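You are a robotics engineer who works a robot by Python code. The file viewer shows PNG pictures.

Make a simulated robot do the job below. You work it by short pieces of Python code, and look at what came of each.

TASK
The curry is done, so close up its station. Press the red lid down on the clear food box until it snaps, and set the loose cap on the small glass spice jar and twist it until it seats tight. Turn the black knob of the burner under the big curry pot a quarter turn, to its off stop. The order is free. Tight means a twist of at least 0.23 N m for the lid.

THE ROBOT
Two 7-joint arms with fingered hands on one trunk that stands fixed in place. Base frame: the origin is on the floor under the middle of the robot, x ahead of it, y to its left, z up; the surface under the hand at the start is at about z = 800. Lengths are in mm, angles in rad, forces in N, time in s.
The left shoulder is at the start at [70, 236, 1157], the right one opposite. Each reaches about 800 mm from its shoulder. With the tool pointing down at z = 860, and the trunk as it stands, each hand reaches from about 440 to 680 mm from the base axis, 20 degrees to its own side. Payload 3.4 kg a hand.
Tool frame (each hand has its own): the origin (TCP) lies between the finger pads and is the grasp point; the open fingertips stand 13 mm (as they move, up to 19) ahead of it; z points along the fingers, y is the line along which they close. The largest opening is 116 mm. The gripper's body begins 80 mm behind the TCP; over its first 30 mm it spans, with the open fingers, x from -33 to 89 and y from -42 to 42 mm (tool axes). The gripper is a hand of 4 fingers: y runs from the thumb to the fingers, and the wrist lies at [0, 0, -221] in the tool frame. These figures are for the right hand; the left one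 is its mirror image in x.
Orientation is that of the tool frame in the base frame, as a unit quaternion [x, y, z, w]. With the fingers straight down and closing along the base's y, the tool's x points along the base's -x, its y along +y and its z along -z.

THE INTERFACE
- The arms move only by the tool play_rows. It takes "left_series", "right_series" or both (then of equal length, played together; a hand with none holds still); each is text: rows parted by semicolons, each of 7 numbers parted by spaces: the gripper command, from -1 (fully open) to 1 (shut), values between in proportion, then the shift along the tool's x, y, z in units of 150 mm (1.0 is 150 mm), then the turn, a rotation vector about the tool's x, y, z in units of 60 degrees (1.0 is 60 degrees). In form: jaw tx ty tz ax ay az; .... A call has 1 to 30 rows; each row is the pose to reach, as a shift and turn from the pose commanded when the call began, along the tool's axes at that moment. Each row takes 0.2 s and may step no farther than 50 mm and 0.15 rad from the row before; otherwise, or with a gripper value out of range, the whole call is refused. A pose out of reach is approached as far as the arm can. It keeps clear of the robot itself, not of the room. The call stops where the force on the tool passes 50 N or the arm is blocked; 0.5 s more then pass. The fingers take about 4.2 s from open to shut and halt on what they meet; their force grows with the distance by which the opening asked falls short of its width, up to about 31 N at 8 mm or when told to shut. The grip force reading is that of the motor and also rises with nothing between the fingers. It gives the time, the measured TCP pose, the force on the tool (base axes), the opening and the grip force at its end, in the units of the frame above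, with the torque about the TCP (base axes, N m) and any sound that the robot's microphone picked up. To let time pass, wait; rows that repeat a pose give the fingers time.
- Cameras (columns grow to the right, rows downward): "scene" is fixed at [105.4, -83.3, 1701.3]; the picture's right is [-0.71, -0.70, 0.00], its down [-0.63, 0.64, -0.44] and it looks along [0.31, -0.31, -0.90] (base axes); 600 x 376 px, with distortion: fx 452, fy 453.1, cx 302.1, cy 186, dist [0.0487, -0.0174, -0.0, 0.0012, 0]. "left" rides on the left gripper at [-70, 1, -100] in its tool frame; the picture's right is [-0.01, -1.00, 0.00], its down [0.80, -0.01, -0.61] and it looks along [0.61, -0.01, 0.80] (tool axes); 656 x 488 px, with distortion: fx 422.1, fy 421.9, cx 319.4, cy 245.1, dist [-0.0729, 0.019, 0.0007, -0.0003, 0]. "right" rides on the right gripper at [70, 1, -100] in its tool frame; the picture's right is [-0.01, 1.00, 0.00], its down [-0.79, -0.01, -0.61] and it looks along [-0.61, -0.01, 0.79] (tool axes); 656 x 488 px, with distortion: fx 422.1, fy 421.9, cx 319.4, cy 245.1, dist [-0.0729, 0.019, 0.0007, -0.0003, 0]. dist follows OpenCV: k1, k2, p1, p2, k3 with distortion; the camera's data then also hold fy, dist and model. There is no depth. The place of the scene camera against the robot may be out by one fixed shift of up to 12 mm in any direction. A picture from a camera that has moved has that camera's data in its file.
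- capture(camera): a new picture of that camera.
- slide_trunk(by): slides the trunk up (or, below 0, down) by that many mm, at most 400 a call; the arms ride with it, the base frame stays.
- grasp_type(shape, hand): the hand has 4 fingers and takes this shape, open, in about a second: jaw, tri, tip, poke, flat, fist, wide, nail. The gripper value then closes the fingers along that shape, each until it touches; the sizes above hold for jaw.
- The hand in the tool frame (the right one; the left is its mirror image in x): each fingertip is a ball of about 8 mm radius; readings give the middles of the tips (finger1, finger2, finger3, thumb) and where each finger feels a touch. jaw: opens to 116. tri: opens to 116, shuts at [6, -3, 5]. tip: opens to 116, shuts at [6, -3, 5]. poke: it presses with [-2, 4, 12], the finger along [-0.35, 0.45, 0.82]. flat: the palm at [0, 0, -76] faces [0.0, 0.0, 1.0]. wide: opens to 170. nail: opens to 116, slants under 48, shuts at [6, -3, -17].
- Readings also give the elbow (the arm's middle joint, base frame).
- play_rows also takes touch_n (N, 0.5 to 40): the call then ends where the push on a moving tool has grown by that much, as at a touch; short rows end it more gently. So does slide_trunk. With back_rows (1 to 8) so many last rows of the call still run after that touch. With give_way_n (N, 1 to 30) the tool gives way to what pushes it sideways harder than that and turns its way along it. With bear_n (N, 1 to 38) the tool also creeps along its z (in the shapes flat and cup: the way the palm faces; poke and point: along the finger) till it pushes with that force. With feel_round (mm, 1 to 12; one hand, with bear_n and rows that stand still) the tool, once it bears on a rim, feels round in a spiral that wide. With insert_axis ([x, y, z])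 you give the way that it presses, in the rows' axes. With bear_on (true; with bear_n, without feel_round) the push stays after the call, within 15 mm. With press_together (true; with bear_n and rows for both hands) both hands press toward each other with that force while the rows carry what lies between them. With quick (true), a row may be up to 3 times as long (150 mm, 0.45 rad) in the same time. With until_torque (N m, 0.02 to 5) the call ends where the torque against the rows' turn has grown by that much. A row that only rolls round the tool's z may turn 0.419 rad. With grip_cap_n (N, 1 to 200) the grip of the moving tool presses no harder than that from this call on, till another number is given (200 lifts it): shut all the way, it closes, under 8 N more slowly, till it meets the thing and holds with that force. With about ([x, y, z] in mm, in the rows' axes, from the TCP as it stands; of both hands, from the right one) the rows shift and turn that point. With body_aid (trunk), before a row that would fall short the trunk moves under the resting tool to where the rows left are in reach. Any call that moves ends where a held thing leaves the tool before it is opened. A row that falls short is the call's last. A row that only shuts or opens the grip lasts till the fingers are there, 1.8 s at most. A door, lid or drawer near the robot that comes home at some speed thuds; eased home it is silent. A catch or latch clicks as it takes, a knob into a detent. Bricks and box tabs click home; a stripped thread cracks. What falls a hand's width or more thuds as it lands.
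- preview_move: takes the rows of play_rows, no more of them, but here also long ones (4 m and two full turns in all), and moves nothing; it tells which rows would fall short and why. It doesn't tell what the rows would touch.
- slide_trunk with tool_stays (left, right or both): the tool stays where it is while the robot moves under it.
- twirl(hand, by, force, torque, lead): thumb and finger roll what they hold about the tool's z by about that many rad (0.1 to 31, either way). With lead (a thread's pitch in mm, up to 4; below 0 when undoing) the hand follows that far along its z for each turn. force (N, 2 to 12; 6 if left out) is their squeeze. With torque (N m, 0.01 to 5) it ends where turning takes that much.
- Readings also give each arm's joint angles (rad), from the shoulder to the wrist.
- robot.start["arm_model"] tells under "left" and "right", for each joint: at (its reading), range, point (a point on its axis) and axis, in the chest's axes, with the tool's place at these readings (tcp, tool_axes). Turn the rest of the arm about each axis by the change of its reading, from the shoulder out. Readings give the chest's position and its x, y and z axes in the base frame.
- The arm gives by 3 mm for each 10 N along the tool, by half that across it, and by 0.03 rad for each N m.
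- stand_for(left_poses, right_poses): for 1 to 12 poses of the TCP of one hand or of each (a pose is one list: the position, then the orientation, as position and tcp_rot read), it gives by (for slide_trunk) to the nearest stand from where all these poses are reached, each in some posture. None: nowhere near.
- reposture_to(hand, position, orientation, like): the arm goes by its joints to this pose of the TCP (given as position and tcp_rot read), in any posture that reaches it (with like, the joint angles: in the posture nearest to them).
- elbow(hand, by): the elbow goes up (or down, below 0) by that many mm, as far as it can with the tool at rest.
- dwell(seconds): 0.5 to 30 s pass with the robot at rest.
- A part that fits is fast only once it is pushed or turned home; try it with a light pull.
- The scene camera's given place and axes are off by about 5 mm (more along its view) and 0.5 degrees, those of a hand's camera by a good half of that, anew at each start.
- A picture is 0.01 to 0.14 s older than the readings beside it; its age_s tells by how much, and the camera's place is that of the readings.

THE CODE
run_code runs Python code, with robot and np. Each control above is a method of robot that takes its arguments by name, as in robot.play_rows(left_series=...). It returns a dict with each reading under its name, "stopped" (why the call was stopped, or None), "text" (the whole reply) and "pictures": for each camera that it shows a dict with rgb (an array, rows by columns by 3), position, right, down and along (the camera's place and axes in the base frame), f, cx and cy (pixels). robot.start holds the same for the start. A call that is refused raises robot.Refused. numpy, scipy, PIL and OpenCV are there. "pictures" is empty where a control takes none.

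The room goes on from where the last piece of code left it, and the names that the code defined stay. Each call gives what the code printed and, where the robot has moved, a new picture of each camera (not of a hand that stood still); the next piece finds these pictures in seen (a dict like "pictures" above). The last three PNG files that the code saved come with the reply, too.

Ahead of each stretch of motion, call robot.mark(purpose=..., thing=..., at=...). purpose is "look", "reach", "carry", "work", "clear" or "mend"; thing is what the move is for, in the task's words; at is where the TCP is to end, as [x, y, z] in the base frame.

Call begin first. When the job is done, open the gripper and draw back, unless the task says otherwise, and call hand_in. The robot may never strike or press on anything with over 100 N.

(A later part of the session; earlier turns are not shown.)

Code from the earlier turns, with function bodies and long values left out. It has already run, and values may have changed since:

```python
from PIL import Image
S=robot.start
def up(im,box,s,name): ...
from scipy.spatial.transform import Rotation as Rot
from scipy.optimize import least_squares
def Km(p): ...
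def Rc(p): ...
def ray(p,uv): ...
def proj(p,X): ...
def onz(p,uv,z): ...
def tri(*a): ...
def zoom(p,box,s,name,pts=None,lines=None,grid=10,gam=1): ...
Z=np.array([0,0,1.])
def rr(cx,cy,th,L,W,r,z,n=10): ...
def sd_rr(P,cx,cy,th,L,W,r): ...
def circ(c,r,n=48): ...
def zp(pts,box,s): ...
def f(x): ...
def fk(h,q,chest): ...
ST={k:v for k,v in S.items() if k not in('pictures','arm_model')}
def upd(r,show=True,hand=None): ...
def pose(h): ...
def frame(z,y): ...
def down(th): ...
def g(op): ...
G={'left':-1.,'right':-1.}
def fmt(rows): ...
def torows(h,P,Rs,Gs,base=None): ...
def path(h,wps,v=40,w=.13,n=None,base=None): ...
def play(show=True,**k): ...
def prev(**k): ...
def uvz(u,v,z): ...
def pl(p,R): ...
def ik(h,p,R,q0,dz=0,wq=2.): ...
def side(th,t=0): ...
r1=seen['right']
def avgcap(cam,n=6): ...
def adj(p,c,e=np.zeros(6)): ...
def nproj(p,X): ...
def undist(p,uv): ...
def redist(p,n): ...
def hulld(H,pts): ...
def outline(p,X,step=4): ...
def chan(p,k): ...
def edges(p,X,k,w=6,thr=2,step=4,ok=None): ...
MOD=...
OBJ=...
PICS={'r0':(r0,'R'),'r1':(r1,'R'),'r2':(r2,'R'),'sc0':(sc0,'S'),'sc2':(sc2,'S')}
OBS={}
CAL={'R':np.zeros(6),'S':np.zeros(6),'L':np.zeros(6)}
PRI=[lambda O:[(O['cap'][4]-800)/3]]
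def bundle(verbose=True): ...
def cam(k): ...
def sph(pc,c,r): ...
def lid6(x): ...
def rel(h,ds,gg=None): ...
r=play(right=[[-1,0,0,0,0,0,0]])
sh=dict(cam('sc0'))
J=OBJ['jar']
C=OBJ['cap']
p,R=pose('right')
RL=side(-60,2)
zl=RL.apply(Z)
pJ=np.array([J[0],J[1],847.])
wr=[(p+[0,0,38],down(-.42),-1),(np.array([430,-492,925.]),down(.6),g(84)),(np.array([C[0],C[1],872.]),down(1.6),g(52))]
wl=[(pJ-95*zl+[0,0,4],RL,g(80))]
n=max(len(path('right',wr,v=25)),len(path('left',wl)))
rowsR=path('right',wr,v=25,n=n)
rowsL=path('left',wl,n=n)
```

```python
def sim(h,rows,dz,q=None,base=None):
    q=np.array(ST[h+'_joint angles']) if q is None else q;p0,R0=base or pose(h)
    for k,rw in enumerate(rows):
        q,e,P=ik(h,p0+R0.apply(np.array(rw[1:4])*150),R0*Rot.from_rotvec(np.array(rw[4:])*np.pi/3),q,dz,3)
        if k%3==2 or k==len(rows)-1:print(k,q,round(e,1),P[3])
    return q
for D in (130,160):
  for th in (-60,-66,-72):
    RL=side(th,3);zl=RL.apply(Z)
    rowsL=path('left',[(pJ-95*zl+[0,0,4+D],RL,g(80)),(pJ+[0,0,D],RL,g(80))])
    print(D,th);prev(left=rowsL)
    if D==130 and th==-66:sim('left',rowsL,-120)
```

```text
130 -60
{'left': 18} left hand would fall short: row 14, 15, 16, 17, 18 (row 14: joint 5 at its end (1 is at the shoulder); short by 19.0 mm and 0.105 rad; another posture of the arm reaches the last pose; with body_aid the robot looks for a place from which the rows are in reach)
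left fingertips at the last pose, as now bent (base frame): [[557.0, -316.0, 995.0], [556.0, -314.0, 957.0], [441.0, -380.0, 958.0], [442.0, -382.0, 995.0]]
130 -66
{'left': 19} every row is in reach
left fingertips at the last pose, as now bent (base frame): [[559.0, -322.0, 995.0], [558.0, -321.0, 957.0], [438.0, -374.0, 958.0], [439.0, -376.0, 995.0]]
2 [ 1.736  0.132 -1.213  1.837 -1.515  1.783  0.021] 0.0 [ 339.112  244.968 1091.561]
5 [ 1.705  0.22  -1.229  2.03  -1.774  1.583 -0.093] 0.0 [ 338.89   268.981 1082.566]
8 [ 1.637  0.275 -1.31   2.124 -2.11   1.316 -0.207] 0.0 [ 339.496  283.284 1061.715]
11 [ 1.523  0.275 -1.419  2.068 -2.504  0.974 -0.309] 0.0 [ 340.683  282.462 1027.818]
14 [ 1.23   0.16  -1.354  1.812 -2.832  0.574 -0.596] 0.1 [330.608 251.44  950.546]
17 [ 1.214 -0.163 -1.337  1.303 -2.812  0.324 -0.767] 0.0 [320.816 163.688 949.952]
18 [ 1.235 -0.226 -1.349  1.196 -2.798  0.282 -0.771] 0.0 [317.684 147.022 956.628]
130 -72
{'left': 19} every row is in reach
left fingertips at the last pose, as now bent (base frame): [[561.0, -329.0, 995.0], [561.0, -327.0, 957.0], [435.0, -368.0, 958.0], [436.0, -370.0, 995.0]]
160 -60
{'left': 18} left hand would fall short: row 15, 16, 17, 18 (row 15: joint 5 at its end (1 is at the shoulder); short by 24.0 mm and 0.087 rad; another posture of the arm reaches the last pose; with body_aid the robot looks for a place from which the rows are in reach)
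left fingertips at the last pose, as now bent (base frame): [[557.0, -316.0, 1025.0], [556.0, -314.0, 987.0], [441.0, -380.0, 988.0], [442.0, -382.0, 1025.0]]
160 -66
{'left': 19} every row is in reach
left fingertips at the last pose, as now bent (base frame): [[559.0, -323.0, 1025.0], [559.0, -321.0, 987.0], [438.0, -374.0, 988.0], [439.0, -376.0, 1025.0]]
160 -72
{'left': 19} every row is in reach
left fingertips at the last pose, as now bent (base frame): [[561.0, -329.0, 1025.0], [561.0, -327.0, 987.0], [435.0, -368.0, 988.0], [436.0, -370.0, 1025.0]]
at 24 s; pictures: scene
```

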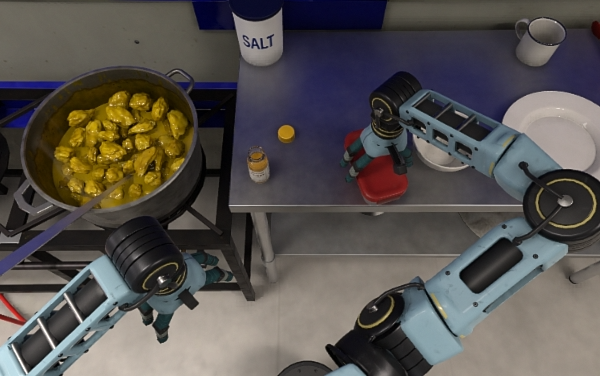

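```python
D=130;RL=side(-72,3);zl=RL.apply(Z);pJ=np.array([J[0],J[1],848.])
p,R=pose('right')
wr=[(p+[0,0,40],down(-.42),-1),(np.array([420,-500,975.]),down(.6),g(84)),(np.array([C[0],C[1]-10,880.+D]),down(1.6),g(52))]
wl=[(pJ-95*zl+[0,0,4+D],RL,g(80))]
n=max(len(path('right',wr,v=25)),len(path('left',wl)));rowsR=path('right',wr,v=25,n=n);rowsL=path('left',wl,n=n)
t=robot.preview_move(right_series=fmt(rowsR),left_series=fmt(rowsL))['text'];print(t)
if t.startswith('every row'):
    robot.mark(purpose='reach',thing='loose cap',at=list(map(float,wr[-1][0])))
    r=play(right=rowsR,left=rowsL);print(wl[0][0])
```

```text
every row is in reach
left fingertips at the last pose, as now bent (base frame): [[532.0, -239.0, 1006.0], [532.0, -237.0, 968.0], [406.0, -277.0, 968.0], [407.0, -279.0, 1006.0]]
right fingertips at the last pose, as now bent (base frame): [[463.0, -488.0, 1006.0], [462.0, -450.0, 1006.0], [593.0, -446.0, 1006.0], [596.0, -484.0, 1006.0]]
time_s: 29.3
left_position: [467.7, -254.5, 987.2]
left_tcp_rot: [0.427, 0.587, -0.405, 0.557]
left_wrist_force: [-0.3, -0.4, 0.2]
left_ft_torque: [-0.03, 0.02, 0.02]
left_opening: 81.4
left_finger_force: 0.1
left_shape: jaw
left_fingertips: [[-19.2, 48.8, 4.7], [18.1, 47.8, 4.7], [18.9, -47.1, 4.8], [-18.8, -47.8, 5.2]]
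left_joint angles: [1.321, 0.173, -1.433, 1.663, -2.698, 0.26, -0.688]
left_elbow: [337.0, 254.7, 971.0]
right_position: [529.4, -466.3, 1009.4]
right_tcp_rot: [0.721, -0.693, 0.001, -0.003]
right_wrist_force: [0.7, -0.3, -1.0]
right_ft_torque: [-0.06, 0.0, -0.03]
right_opening: 51.3
right_finger_force: 0.0
right_shape: jaw
right_fingertips: [[19.3, 34.5, 4.2], [-18.4, 33.8, 4.3], [-19.3, -34.4, 4.0], [19.3, -34.2, 4.8]]
right_joint angles: [-0.731, 2.407, 0.574, 0.885, -0.906, 1.689, -0.15]
right_elbow: [230.3, -407.8, 1178.1]
left joints allow a turn about the tool's z of: [2.443, -2.618]
right joints allow a turn about the tool's z of: [3.142, -2.793]
trunk travel left (down, up): [-543.0, 397.0]
chest position: [3.5, -3.1, 1036.6]
[ 468.815 -254.14   986.972]
at 29 s; pictures: scene, right, left
```

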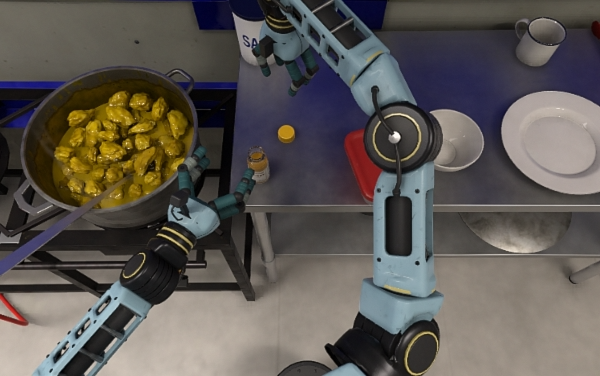

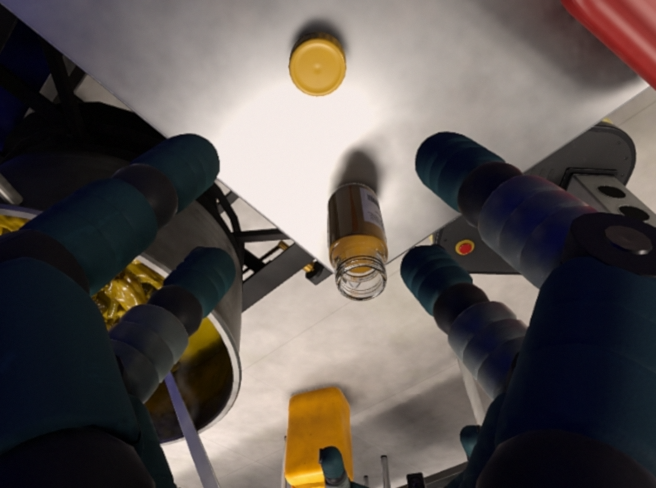

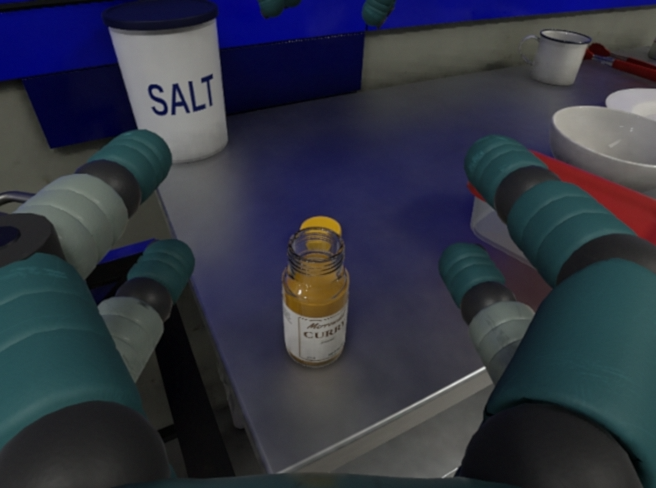

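```python
r10=seen['right'];l10=seen['left'];sc10=avgcap('scene');PICS['r10']=(r10,'R');PICS['l10']=(l10,'L');PICS['sc10']=(sc10,'S')
OBS['r10','cap']=edges(cam('r10'),MOD['cap'](OBJ['cap']),'yel',7,thr=3,step=4)
zoom(r10,(315,170,405,310),8,'a.png')
zoom(l10,(270,205,365,380),7,'b.png')
zoom(sc10,(100,130,280,310),6,'c.png',gam=.7,grid=20)
```

```text
0.6664424199579386
at 29 s; pictures: a.png, b.png, c.png
```

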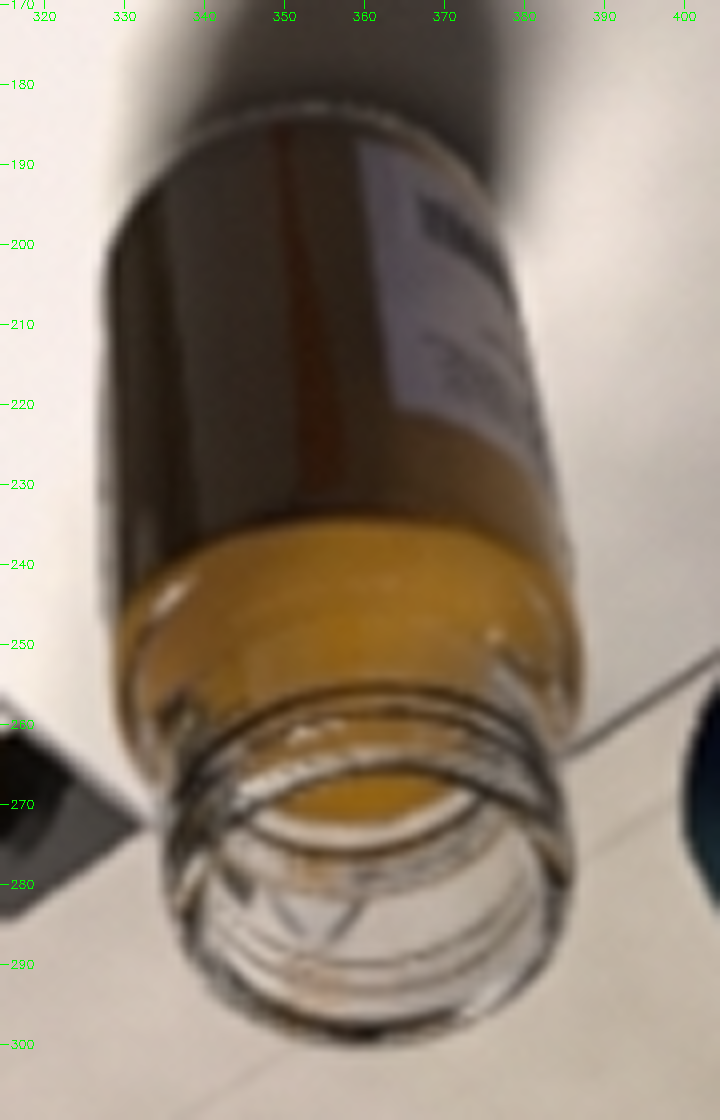

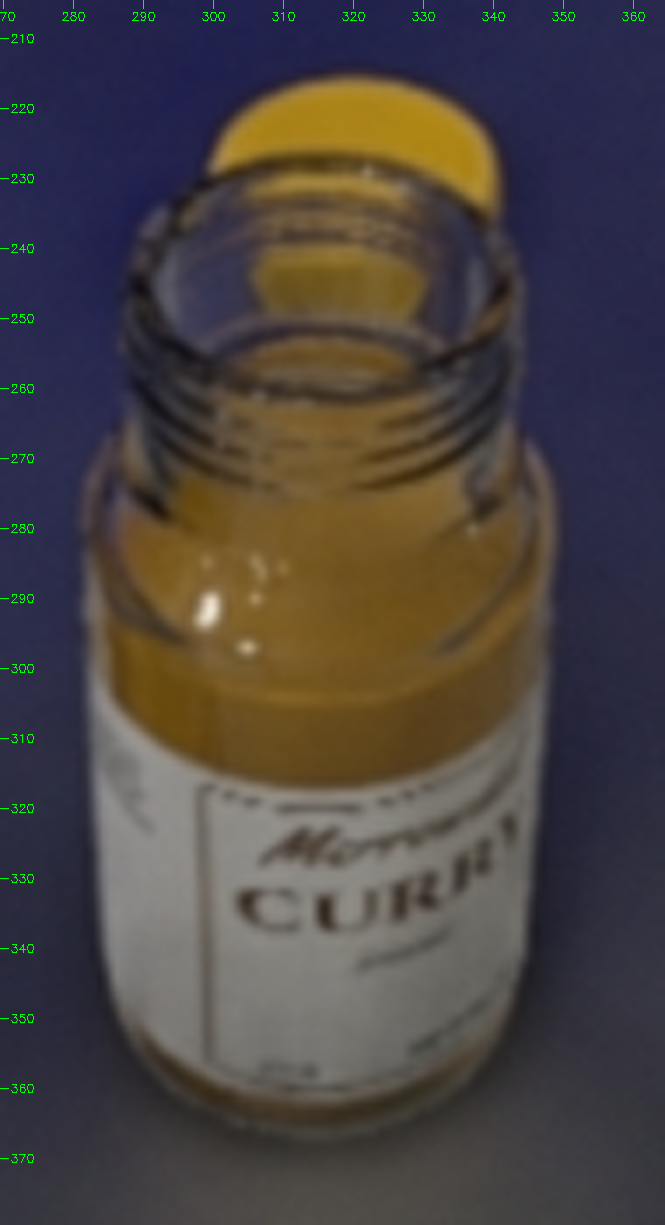

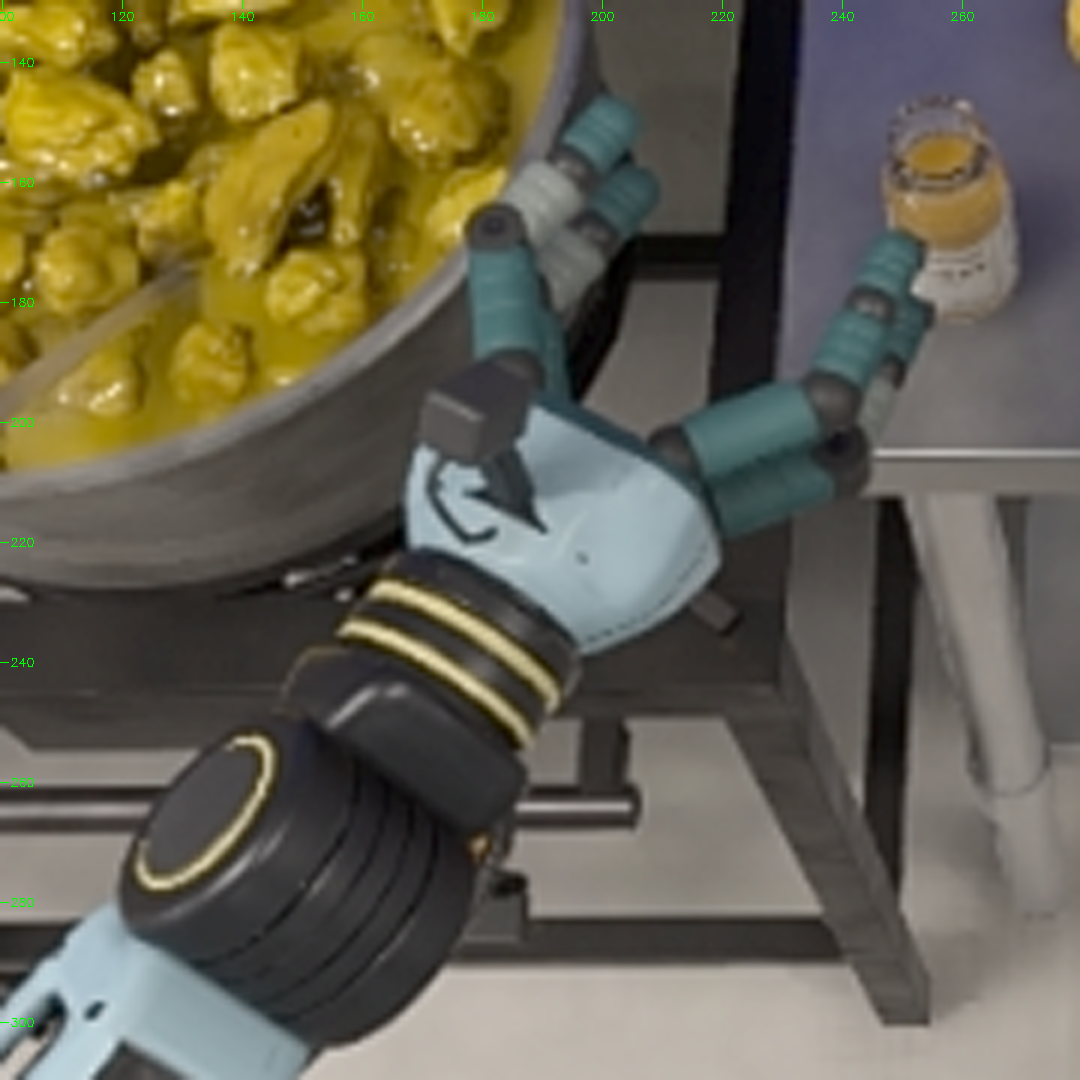

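```python
OBS['r10','jar']=zp([(102,280),(100,400),(100,520),(250,108),(320,99),(400,112),(520,300),(545,420),(568,540)],(315,170),8)
OBS['r10','rim']=zp([(178,930),(215,990),(280,1032),(365,1048),(450,1035),(520,995),(562,935)],(315,170),8)
OBS['l10','jar']=zp([(86,650),(92,800),(100,940),(548,650),(540,790),(528,940),(230,1122),(315,1140),(410,1120)],(270,205),7)
OBS['l10','rim']=zp([(135,255),(165,205),(230,165),(320,150),(410,167),(470,202),(510,255),(320,400),(230,385),(420,380)],(270,205),7)
OBS['l10','cap']=edges(cam('l10'),MOD['cap'](OBJ['cap']),'yel',7,thr=3,step=3,ok=lambda u,v:v<226)
PRI[3]=lambda O:[(O['jar'][3]-873)/2]
bundle();J=OBJ['jar'];C=OBJ['cap']
robot.mark(purpose='reach',thing='loose cap',at=[529.,-467.,880.])
r=upd(robot.slide_trunk(by=-D))
```

```text
box [ 319.297 -519.084   -0.502  163.422   90.352   26.461  860.44 ] +- [0.69 0.59 0.   0.61 0.36 0.35 1.81]
lid [ 478.834 -634.369   -0.785  171.648   97.768   31.278  825.11   810.563] +- [0.83 0.59 0.   0.59 0.24 0.34 1.69 1.83]
cap [ 529.595 -459.083  817.705   18.669  800.016] +- [0.69 0.56 1.76 0.13 1.73]
lidh [ 477.686 -635.608   -0.783] +- [0.66 0.65 0.  ]
jar [ 497.346 -344.441   21.863  873.   ] +- [0.67 0.63 0.16 2.  ]
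rim [900.401  16.537] +- [1.56 0.15]
R [ 1.027 -0.045  3.033 -1.051  0.05  -0.688] +- [0.45 1.05 1.39 1.59 1.94 2.26]
S [ 1.05   3.539 -4.053 -0.191  0.8   -4.682] +- [3.73 3.41 3.62 3.36 3.74 3.35]
L [ 1.402 -0.416 -2.56  -3.215  2.814  0.279] +- [1.16 1.35 1.73 2.83 2.97 3.68]
r0 [ 0.247  0.131  0.15  -0.356 -1.111  1.276] +- [0.5  0.49 0.47 1.63 1.53 1.4 ]
r1 [-0.254  0.067 -0.753  2.411 -0.688 -0.549] +- [0.45 0.44 0.37 1.64 1.73 1.47]
r2 [ 0.374 -0.221  0.476 -0.442  0.408  0.5  ] +- [0.51 0.49 0.44 1.91 1.7  1.56]
r3 [-0.154 -0.131  0.04   0.36   0.908  0.011] +- [0.49 0.5  0.38 1.98 1.98 1.89]
r4 [-0.329  0.051  0.11  -1.653 -0.042 -0.247] +- [0.49 0.48 0.42 1.77 1.84 2.46]
r10 [ 0.148 -0.069 -0.118 -1.624 -0.823 -1.308] +- [0.55 0.57 0.51 2.16 2.1  2.02]
l10 [-0.136  0.013  0.096  0.995  0.982 -0.918] +- [0.58 0.59 0.59 2.25 2.35 2.33]
{('r0', 'box'): 0.19, ('r1', 'box'): 0.2, ('r2', 'box'): 0.16, ('sc0', 'box'): 0.21, ('r0', 'lid'): 0.08, ('r1', 'lid'): 0.14, ('r2', 'lid'): 0.12, ('sc2', 'lid'): 0.13, ('r0', 'cap'): 0.11, ('r1', 'cap'): 0.14, ('sc2', 'cap'): 0.13, ('r3', 'lid'): 0.12, ('r4', 'lidh'): 0.17, ('r1', 'jar'): 0.25, ('r1', 'rim'): 0.24, ('r0', 'jar'): 0.22, ('r0', 'rim'): 0.5, ('sc0', 'rim'): 0.25, ('sc0', 'jar'): 0.24, ('r10', 'cap'): 0.34, ('r10', 'jar'): 0.13, ('r10', 'rim'): 0.32, ('l10', 'jar'): 0.49, ('l10', 'rim'): 0.25, ('l10', 'cap'): 0.12}
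time_s: 31.3
left_position: [469.1, -253.9, 857.5]
left_tcp_rot: [0.427, 0.587, -0.405, 0.557]
left_wrist_force: [0.1, 0.2, -0.6]
left_ft_torque: [0.01, 0.0, -0.01]
left_opening: 81.4
left_finger_force: 0.0
left_shape: jaw
left_fingertips: [[-19.2, 48.8, 4.7], [18.1, 47.8, 4.7], [18.9, -47.1, 4.8], [-18.8, -47.8, 5.2]]
left_joint angles: [1.323, 0.171, -1.429, 1.662, -2.686, 0.26, -0.7]
left_elbow: [336.3, 257.3, 844.4]
right_position: [528.7, -467.3, 881.7]
right_tcp_rot: [0.721, -0.693, 0.001, -0.003]
right_wrist_force: [-0.2, 0.5, 0.6]
right_ft_torque: [-0.02, 0.0, -0.01]
right_opening: 51.3
right_finger_force: 0.1
right_shape: jaw
right_fingertips: [[19.3, 34.5, 4.2], [-18.4, 33.8, 4.3], [-19.3, -34.4, 4.0], [19.3, -34.2, 4.8]]
right_joint angles: [-0.74, 2.403, 0.595, 0.873, -0.922, 1.702, -0.152]
right_elbow: [234.0, -407.0, 1048.1]
trunk travel left (down, up): [-413.0, 527.0]
chest position: [2.2, -1.3, 904.7]
at 31 s; pictures: scene, right, left
```

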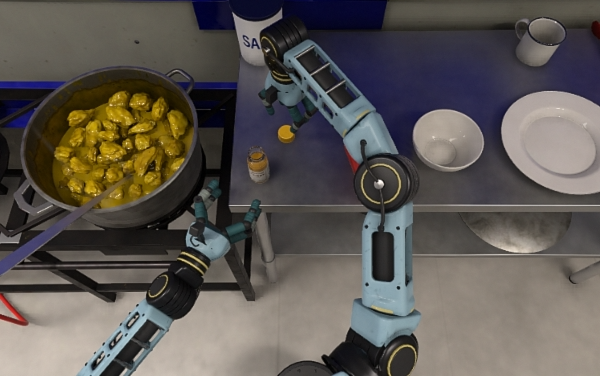

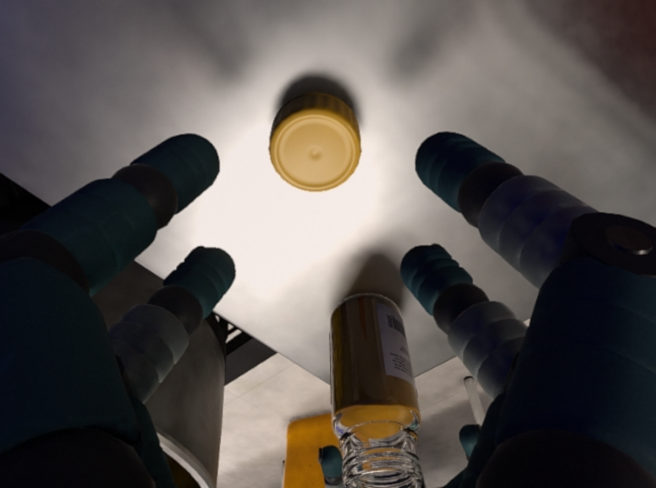

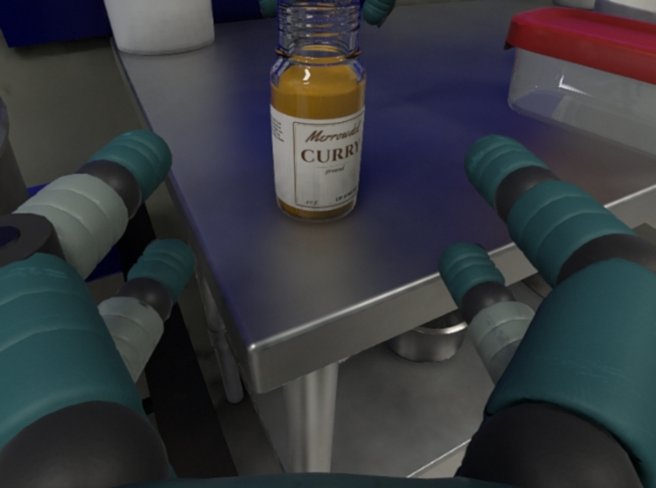

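```python
r11=seen['right'];l11=seen['left'];PICS['r11']=(r11,'R');PICS['l11']=(l11,'L')
OBS['r11','cap']=edges(cam('r11'),MOD['cap'](OBJ['cap']),'yel',8,thr=3,step=5)
OBS['r11','jar']=edges(cam('r11'),MOD['jar'](OBJ['jar']),'dark',6,thr=5,step=6,ok=lambda u,v:325<v<405 and (u<340 or u>400))
OBS['l11','jar']=edges(cam('l11'),MOD['jar'](OBJ['jar']),'grey',6,thr=5,step=6,ok=lambda u,v:115<v<185)
bundle(False);J=OBJ['jar'];C=OBJ['cap'];print(J,C,OBJ['rim'],CAL)
zoom(cam('l11'),(240,0,400,230),5,'a.png',lines=[circ([*J[:2],z],J[2]) for z in (800,867,875)]+[circ([*J[:2],z],16.5) for z in (885,900)],grid=20)
zoom(cam('r11'),(250,75,380,205),7,'b.png',lines=[MOD['cap'](C)],pts=OBS['r11','cap'])
zoom(cam('l11'),(490,0,656,170),6,'c.png',lines=[rr(*OBJ['box'][:3],*OBJ['lid'][3:6],z) for z in (866,851.4)],gam=.7)
```

```text
[ 497.106 -345.007   21.807  873.   ] [ 529.243 -459.55   818.767   18.626  800.608] [901.157  16.448] {'R': array([ 0.883,  0.43 ,  2.857, -0.965, -0.674, -0.613]), 'S': array([ 1.154,  3.44 , -3.545,  0.268,  1.129, -4.487]), 'L': array([ 1.751, -1.015,  1.193, -1.436,  3.25 ,  0.117])}
at 31 s; pictures: a.png, b.png, c.png
```

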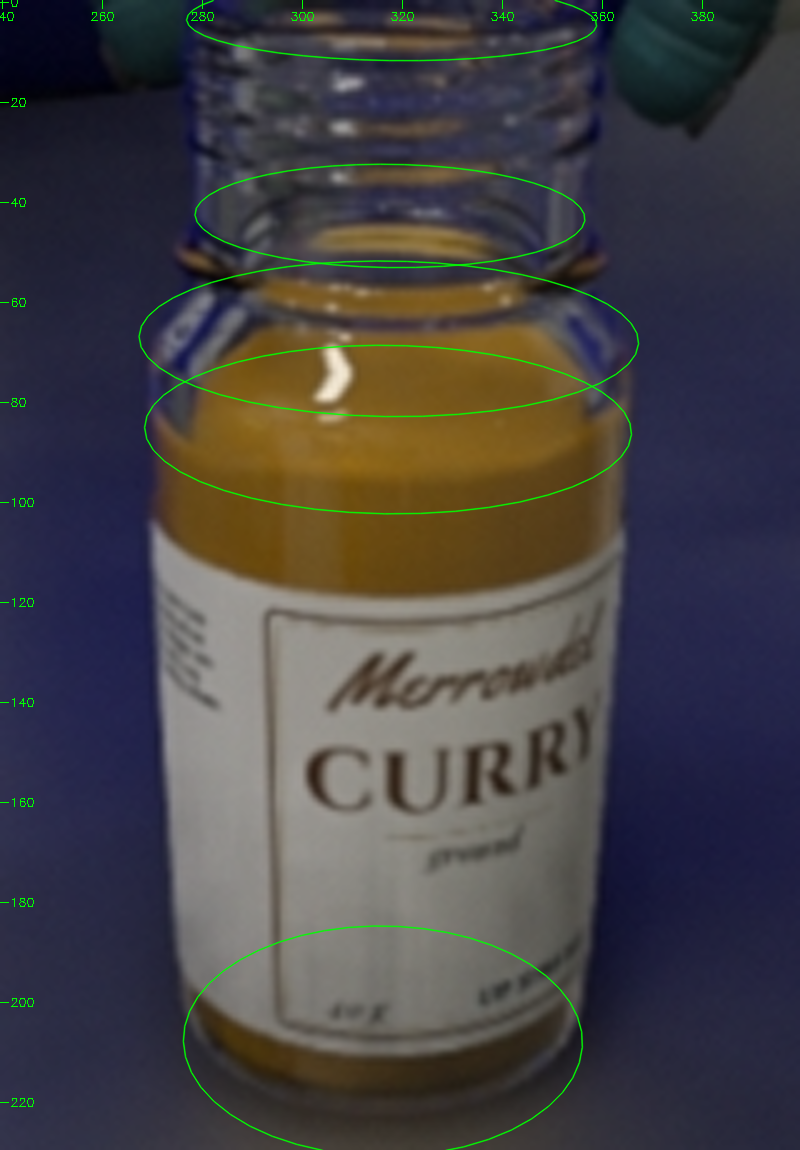

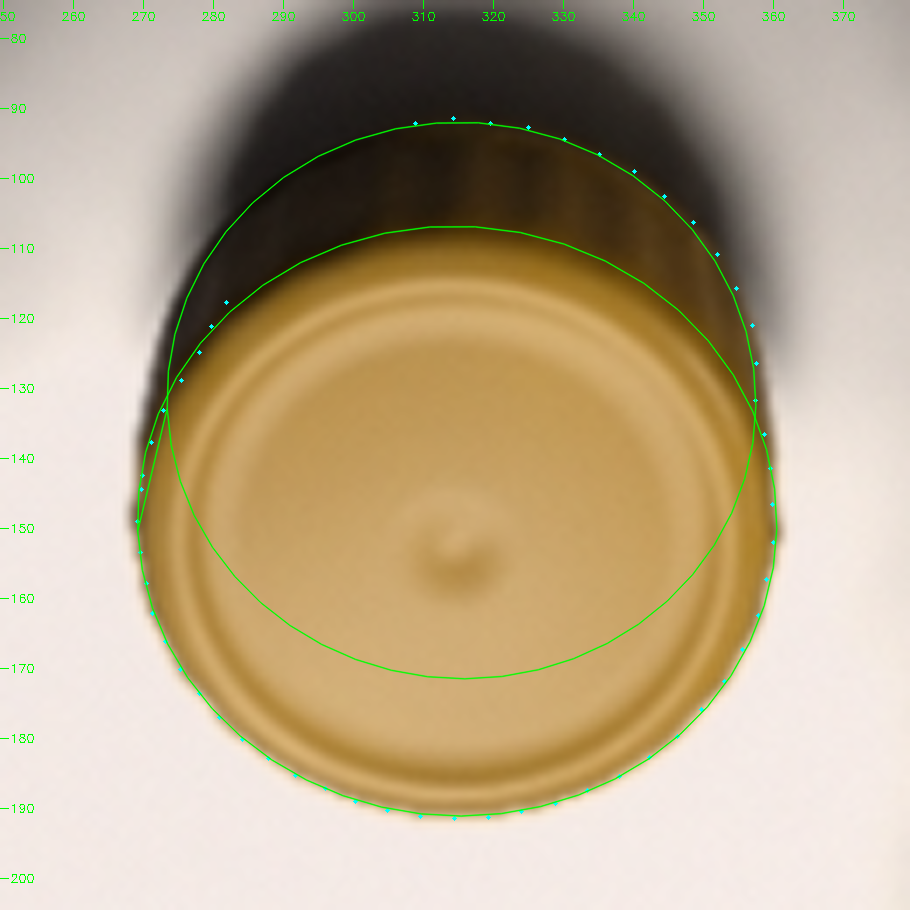

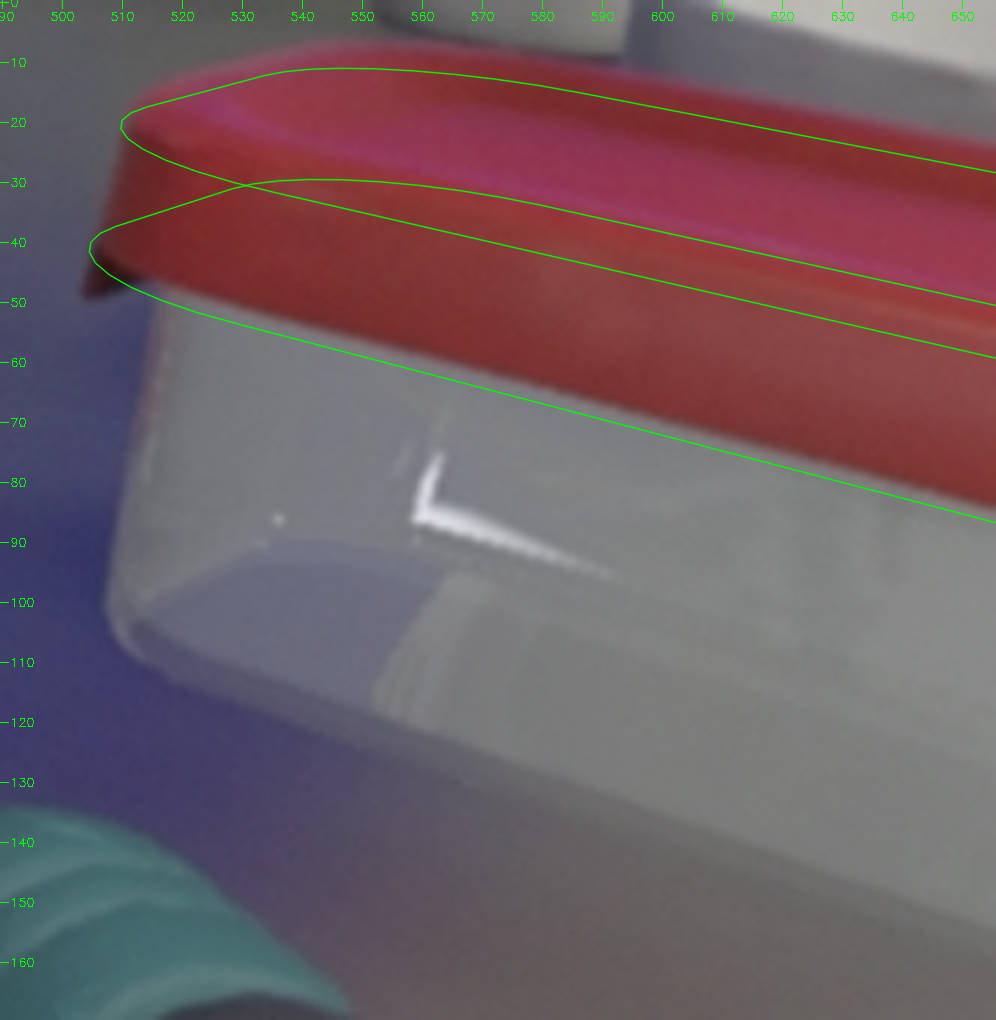

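```python
pJ=np.array([J[0],J[1],845.])-3*zl;pC=np.array([C[0],C[1],816.5])
wr=[(pC+[0,0,28],down(1.72),g(52)),(pC,down(1.8),g(44))]
wl=[(pJ-35*zl,RL,g(80)),(pJ,RL,g(64))]
n=9;rowsR=path('right',wr,v=15,n=n);rowsL=path('left',wl,n=n)
t=robot.preview_move(right_series=fmt(rowsR),left_series=fmt(rowsL))['text'];print(t)
if t.startswith('every row'):
    robot.mark(purpose='reach',thing='loose cap',at=list(map(float,pC)))
    r=play(right=rowsR,left=rowsL);print(pJ,pC)
```

```text
every row is in reach
left fingertips at the last pose, as now bent (base frame): [[542.0, -334.0, 863.0], [542.0, -332.0, 825.0], [450.0, -361.0, 825.0], [451.0, -363.0, 863.0]]
right fingertips at the last pose, as now bent (base frame): [[500.0, -485.0, 811.0], [492.0, -448.0, 811.0], [558.0, -432.0, 811.0], [566.0, -469.0, 810.0]]
time_s: 33.7
left_position: [496.2, -342.6, 846.1]
left_tcp_rot: [0.427, 0.587, -0.405, 0.556]
left_wrist_force: [-0.1, -0.9, -0.5]
left_ft_torque: [0.0, -0.02, -0.01]
left_opening: 63.7
left_finger_force: 0.0
left_shape: jaw
left_fingertips: [[-18.3, 39.9, 4.9], [18.8, 39.2, 5.3], [18.7, -40.3, 4.2], [-19.2, -39.2, 4.3]]
left_joint angles: [1.349, -0.182, -1.457, 1.173, -2.456, 0.127, -0.949]
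left_elbow: [327.0, 158.8, 847.7]
right_position: [528.9, -458.4, 814.7]
right_tcp_rot: [0.782, -0.624, -0.004, 0.003]
right_wrist_force: [0.4, 0.3, -0.7]
right_ft_torque: [0.0, -0.01, 0.02]
right_opening: 42.8
right_finger_force: 0.1
right_shape: jaw
right_fingertips: [[18.8, 29.4, 5.0], [-19.1, 30.4, 5.5], [-19.4, -28.7, 5.8], [18.8, -29.3, 4.2]]
right_joint angles: [-0.77, 2.32, 0.579, 1.07, -0.965, 1.552, -0.248]
right_elbow: [224.4, -424.4, 1030.3]
left joints allow a turn about the tool's z of: [2.443, -1.745]
right joints allow a turn about the tool's z of: [3.316, -2.793]
trunk travel left (down, up): [-413.0, 527.0]
chest position: [2.3, -1.7, 904.5]
[ 496.181 -342.158  845.157] [ 529.243 -459.55   816.5  ]
at 34 s; pictures: scene, right, left
```

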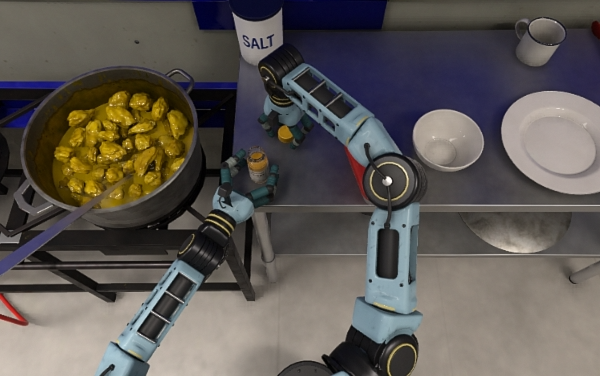

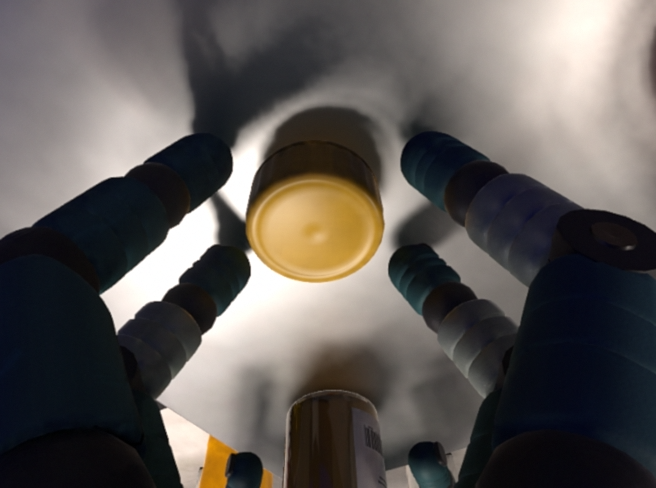

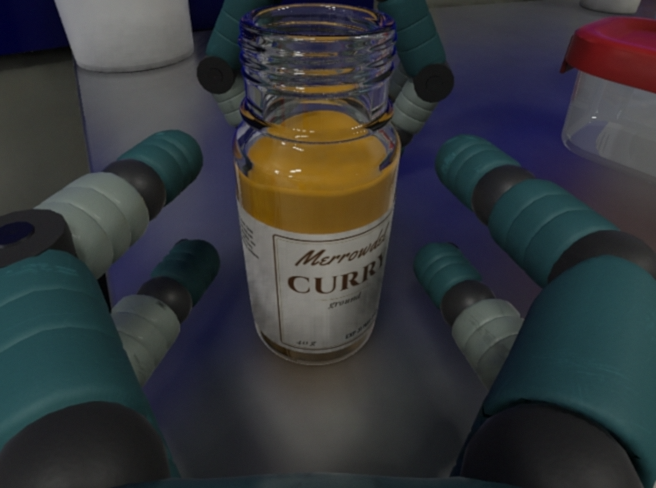

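```python
r12=seen['right'];l12=seen['left']
robot.mark(purpose='reach',thing='loose cap and spice jar',at=list(map(float,pC)))
r=play(right=[[g(8),0,0,0,0,0,0]],left=[[g(28),0,0,0,0,0,0]],grip_cap_n=20)
r13=robot.capture(camera='right')['pictures']['right'];l13=robot.capture(camera='left')['pictures']['left']
Image.fromarray(np.hstack([(255*(r13['rgb']/255.)**.6).astype(np.uint8),l13['rgb']])).save('a.png')
```

```text
time_s: 35.1
left_position: [495.9, -342.9, 846.2]
left_tcp_rot: [0.426, 0.586, -0.405, 0.557]
left_wrist_force: [0.4, 0.2, 0.7]
left_mean force: [0.3, -0.39, 0.69]
left_ft_torque: [-0.02, 0.01, -0.01]
left_opening: 38.2
left_finger_force: 19.9
left_shape: jaw
left_fingertips: [[-18.8, 27.2, 4.2], [19.6, 26.6, 4.0], [19.2, -25.0, 4.1], [-18.6, -24.5, 3.3]]
left_touch: [[-18.9, 22.1, 2.8], [18.9, 21.8, 4.8], [18.9, -19.8, 2.4], [-18.7, -20.2, 2.9]]
left_joint angles: [1.347, -0.182, -1.457, 1.173, -2.456, 0.127, -0.949]
left_elbow: [327.0, 158.8, 847.7]
right_position: [528.6, -458.2, 814.7]
right_tcp_rot: [0.782, -0.624, -0.003, 0.003]
right_wrist_force: [-0.4, -0.1, -0.7]
right_mean force: [0.09, 0.31, 0.11]
right_ft_torque: [0.0, 0.0, -0.01]
right_opening: 18.5
right_finger_force: 20.0
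right_shape: jaw
right_fingertips: [[19.2, 14.8, 4.3], [-18.5, 15.1, 4.2], [-18.9, -13.3, 3.1], [20.4, -13.1, 2.8]]
right_touch: [[14.9, 12.0, 4.0], [-15.1, 12.1, 2.2], [-14.3, -11.4, 4.1], [15.9, -10.0, 3.0]]
right_joint angles: [-0.768, 2.32, 0.578, 1.073, -0.965, 1.55, -0.246]
right_elbow: [224.4, -424.4, 1030.3]
left joints allow a turn about the tool's z of: [2.443, -1.745]
right joints allow a turn about the tool's z of: [3.316, -2.793]
trunk travel left (down, up): [-413.0, 527.0]
chest position: [2.9, -1.5, 904.6]
at 35 s; pictures: scene, right, left, a.png
```

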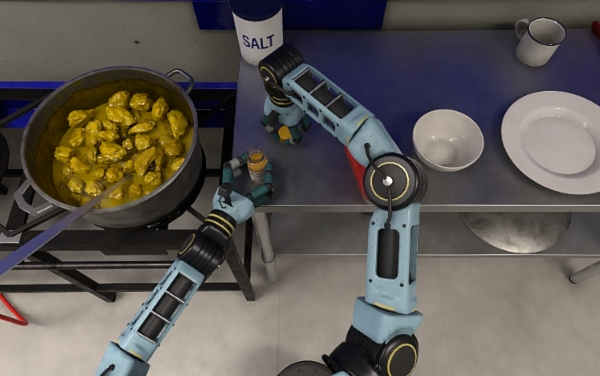

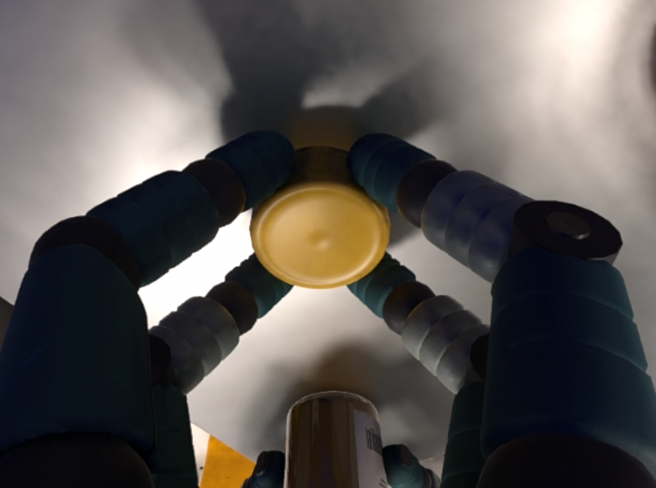

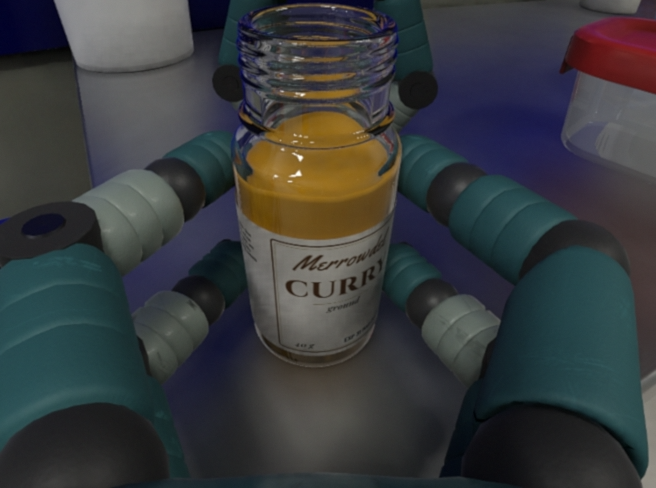

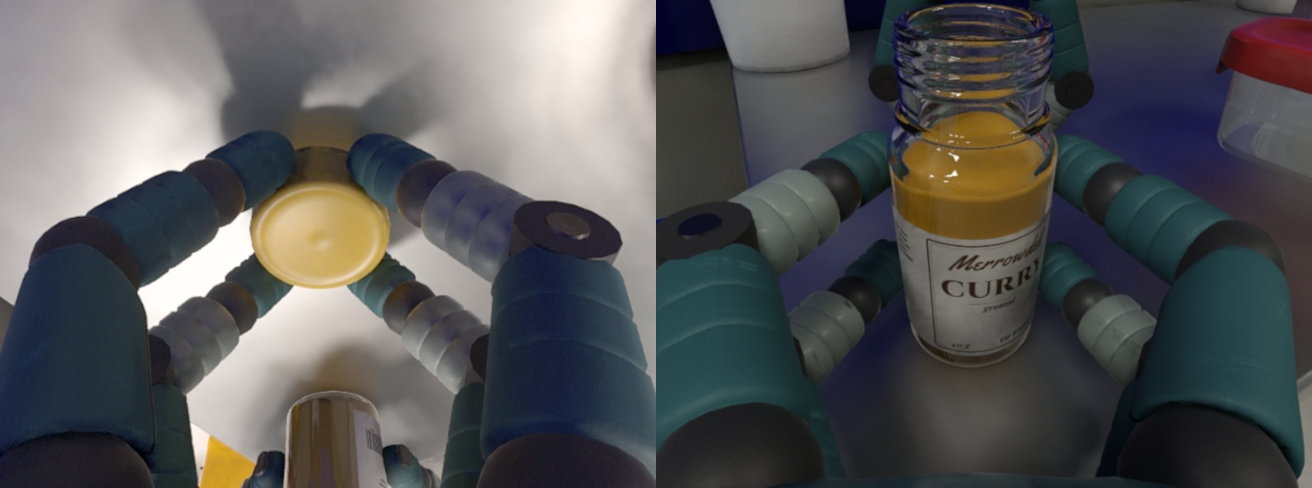

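```python
p,R=pose('right');Jc=np.array([497.6,-345.0,0]);cin=np.array([.3,.7,0])
thJ=4.15;tp=Jc-down(thJ).apply(cin)+[0,0,945]
wr=[(p+[0,0,25],down(1.95),G['right']),(np.array([525,-445,925.]),down(2.85),G['right']),(np.array([508,-382,955.]),down(3.55),G['right']),(tp,down(thJ),G['right'])]
rows=path('right',wr,v=25)
t=robot.preview_move(right_series=fmt(rows))['text'];print(len(rows),t);sim('right',rows,-252)
if t.startswith('every row'):
    robot.mark(purpose='carry',thing='loose cap',at=list(map(float,tp)))
    r=play(right=rows);print(tp)
```

```text
20 every row is in reach
right fingertips at the last pose, as now bent (base frame): [[519.0, -337.0, 941.0], [499.0, -369.0, 941.0], [475.0, -354.0, 941.0], [496.0, -321.0, 942.0]]
2 [-0.764  2.357  0.63   0.971 -0.966  1.646 -0.555] 0.0 [ 228.99  -417.943 1036.81 ]
5 [-0.762  2.409  0.692  0.855 -0.974  1.756 -0.968] 0.0 [ 235.062 -405.87  1045.107]
8 [-0.761  2.452  0.745  0.778 -0.988  1.835 -1.362] 0.0 [ 239.594 -395.558 1051.597]
11 [-0.709  2.457  0.799  0.862 -0.997  1.875 -1.647] 0.0 [ 231.799 -393.502 1062.195]
14 [-0.665  2.439  0.861  1.008 -0.997  1.883 -1.892] 0.0 [ 222.353 -396.67  1068.297]
17 [-0.657  2.409  0.917  1.127 -1.007  1.872 -2.17 ] 0.0 [ 217.529 -402.578 1066.828]
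19 [-0.66   2.392  0.937  1.175 -1.013  1.862 -2.28 ] 0.0 [ 216.107 -405.907 1064.662]
time_s: 39.7
right_position: [495.4, -345.4, 944.2]
right_tcp_rot: [0.876, 0.483, 0.001, 0.003]
right_wrist_force: [-0.1, 0.0, -0.6]
right_ft_torque: [-0.02, -0.01, -0.04]
right_opening: 17.4
right_finger_force: 20.0
right_shape: jaw
right_fingertips: [[19.2, 14.8, 4.3], [-18.6, 14.9, 3.0], [-18.9, -13.3, 3.1], [20.1, -13.0, 2.4]]
right_touch: [[15.0, 11.4, 4.5], [-15.1, 11.8, 2.5], [-15.7, -10.8, 4.0], [16.3, -10.4, 2.3]]
right_joint angles: [-0.632, 2.388, 0.908, 1.203, -1.0, 1.847, -2.274]
right_elbow: [214.2, -406.6, 1066.8]
right joints allow a turn about the tool's z of: [5.411, -0.698]
trunk travel left (down, up): [-413.0, 527.0]
chest position: [2.8, -1.2, 905.1]
[ 496.848 -344.881  945.   ]
at 40 s; pictures: scene, right
```

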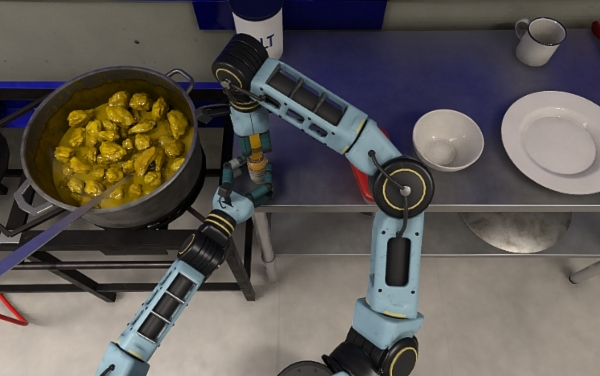

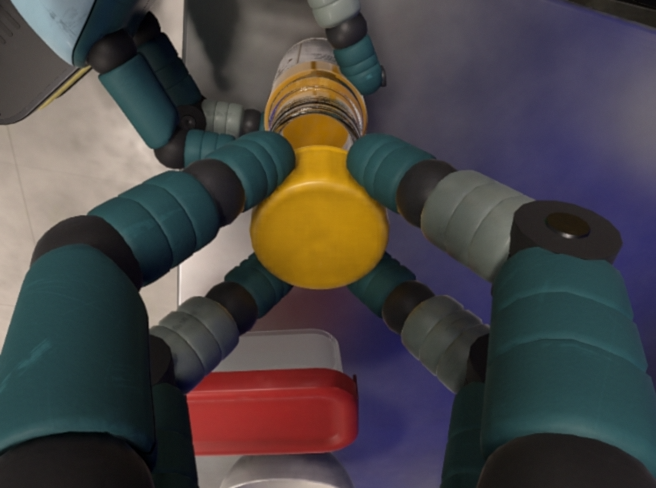

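```python
r14=seen['right'];c14=adj(r14,CAL['R']);p,R=pose('right')
def cap5(x): return Rot.from_rotvec([x[3],x[4],0]).apply(np.r_[circ([0,0,0],C[3]),circ([0,0,-18.1],C[3])])+x[:3]
x0=np.r_[p+R.apply(cin)+[0,0,4],0,0]
E=edges(c14,cap5(x0),'yel',8,thr=6,step=3,ok=lambda u,v:v>212 or (v<160 and 300<u<342));UDe=undist(r14,E)
o=least_squares(lambda x:hulld(nproj(c14,cap5(np.r_[x,0,0])),UDe),x0[:3],loss='soft_l1',f_scale=.3);print('cap',x0,o.x,np.abs(o.fun).mean(),R.inv().apply(o.x-p));xc=o.x
zoom(c14,(240,25,400,165),8,'a.png',grid=20)
zoom(c14,(240,25,400,300),4,'b.png',lines=[cap5(np.r_[xc,0,0]),circ([*Jc[:2],901],16.5),circ([*Jc[:2],869],21.8),circ([*Jc[:2],803],21.8)],grid=20)
```

```text
cap [ 496.152 -345.52   948.204    0.       0.   ] [ 496.388 -346.591  950.359] 0.24521700168842434 [-0.487  1.509 -6.149]
at 40 s; pictures: a.png, b.png
```

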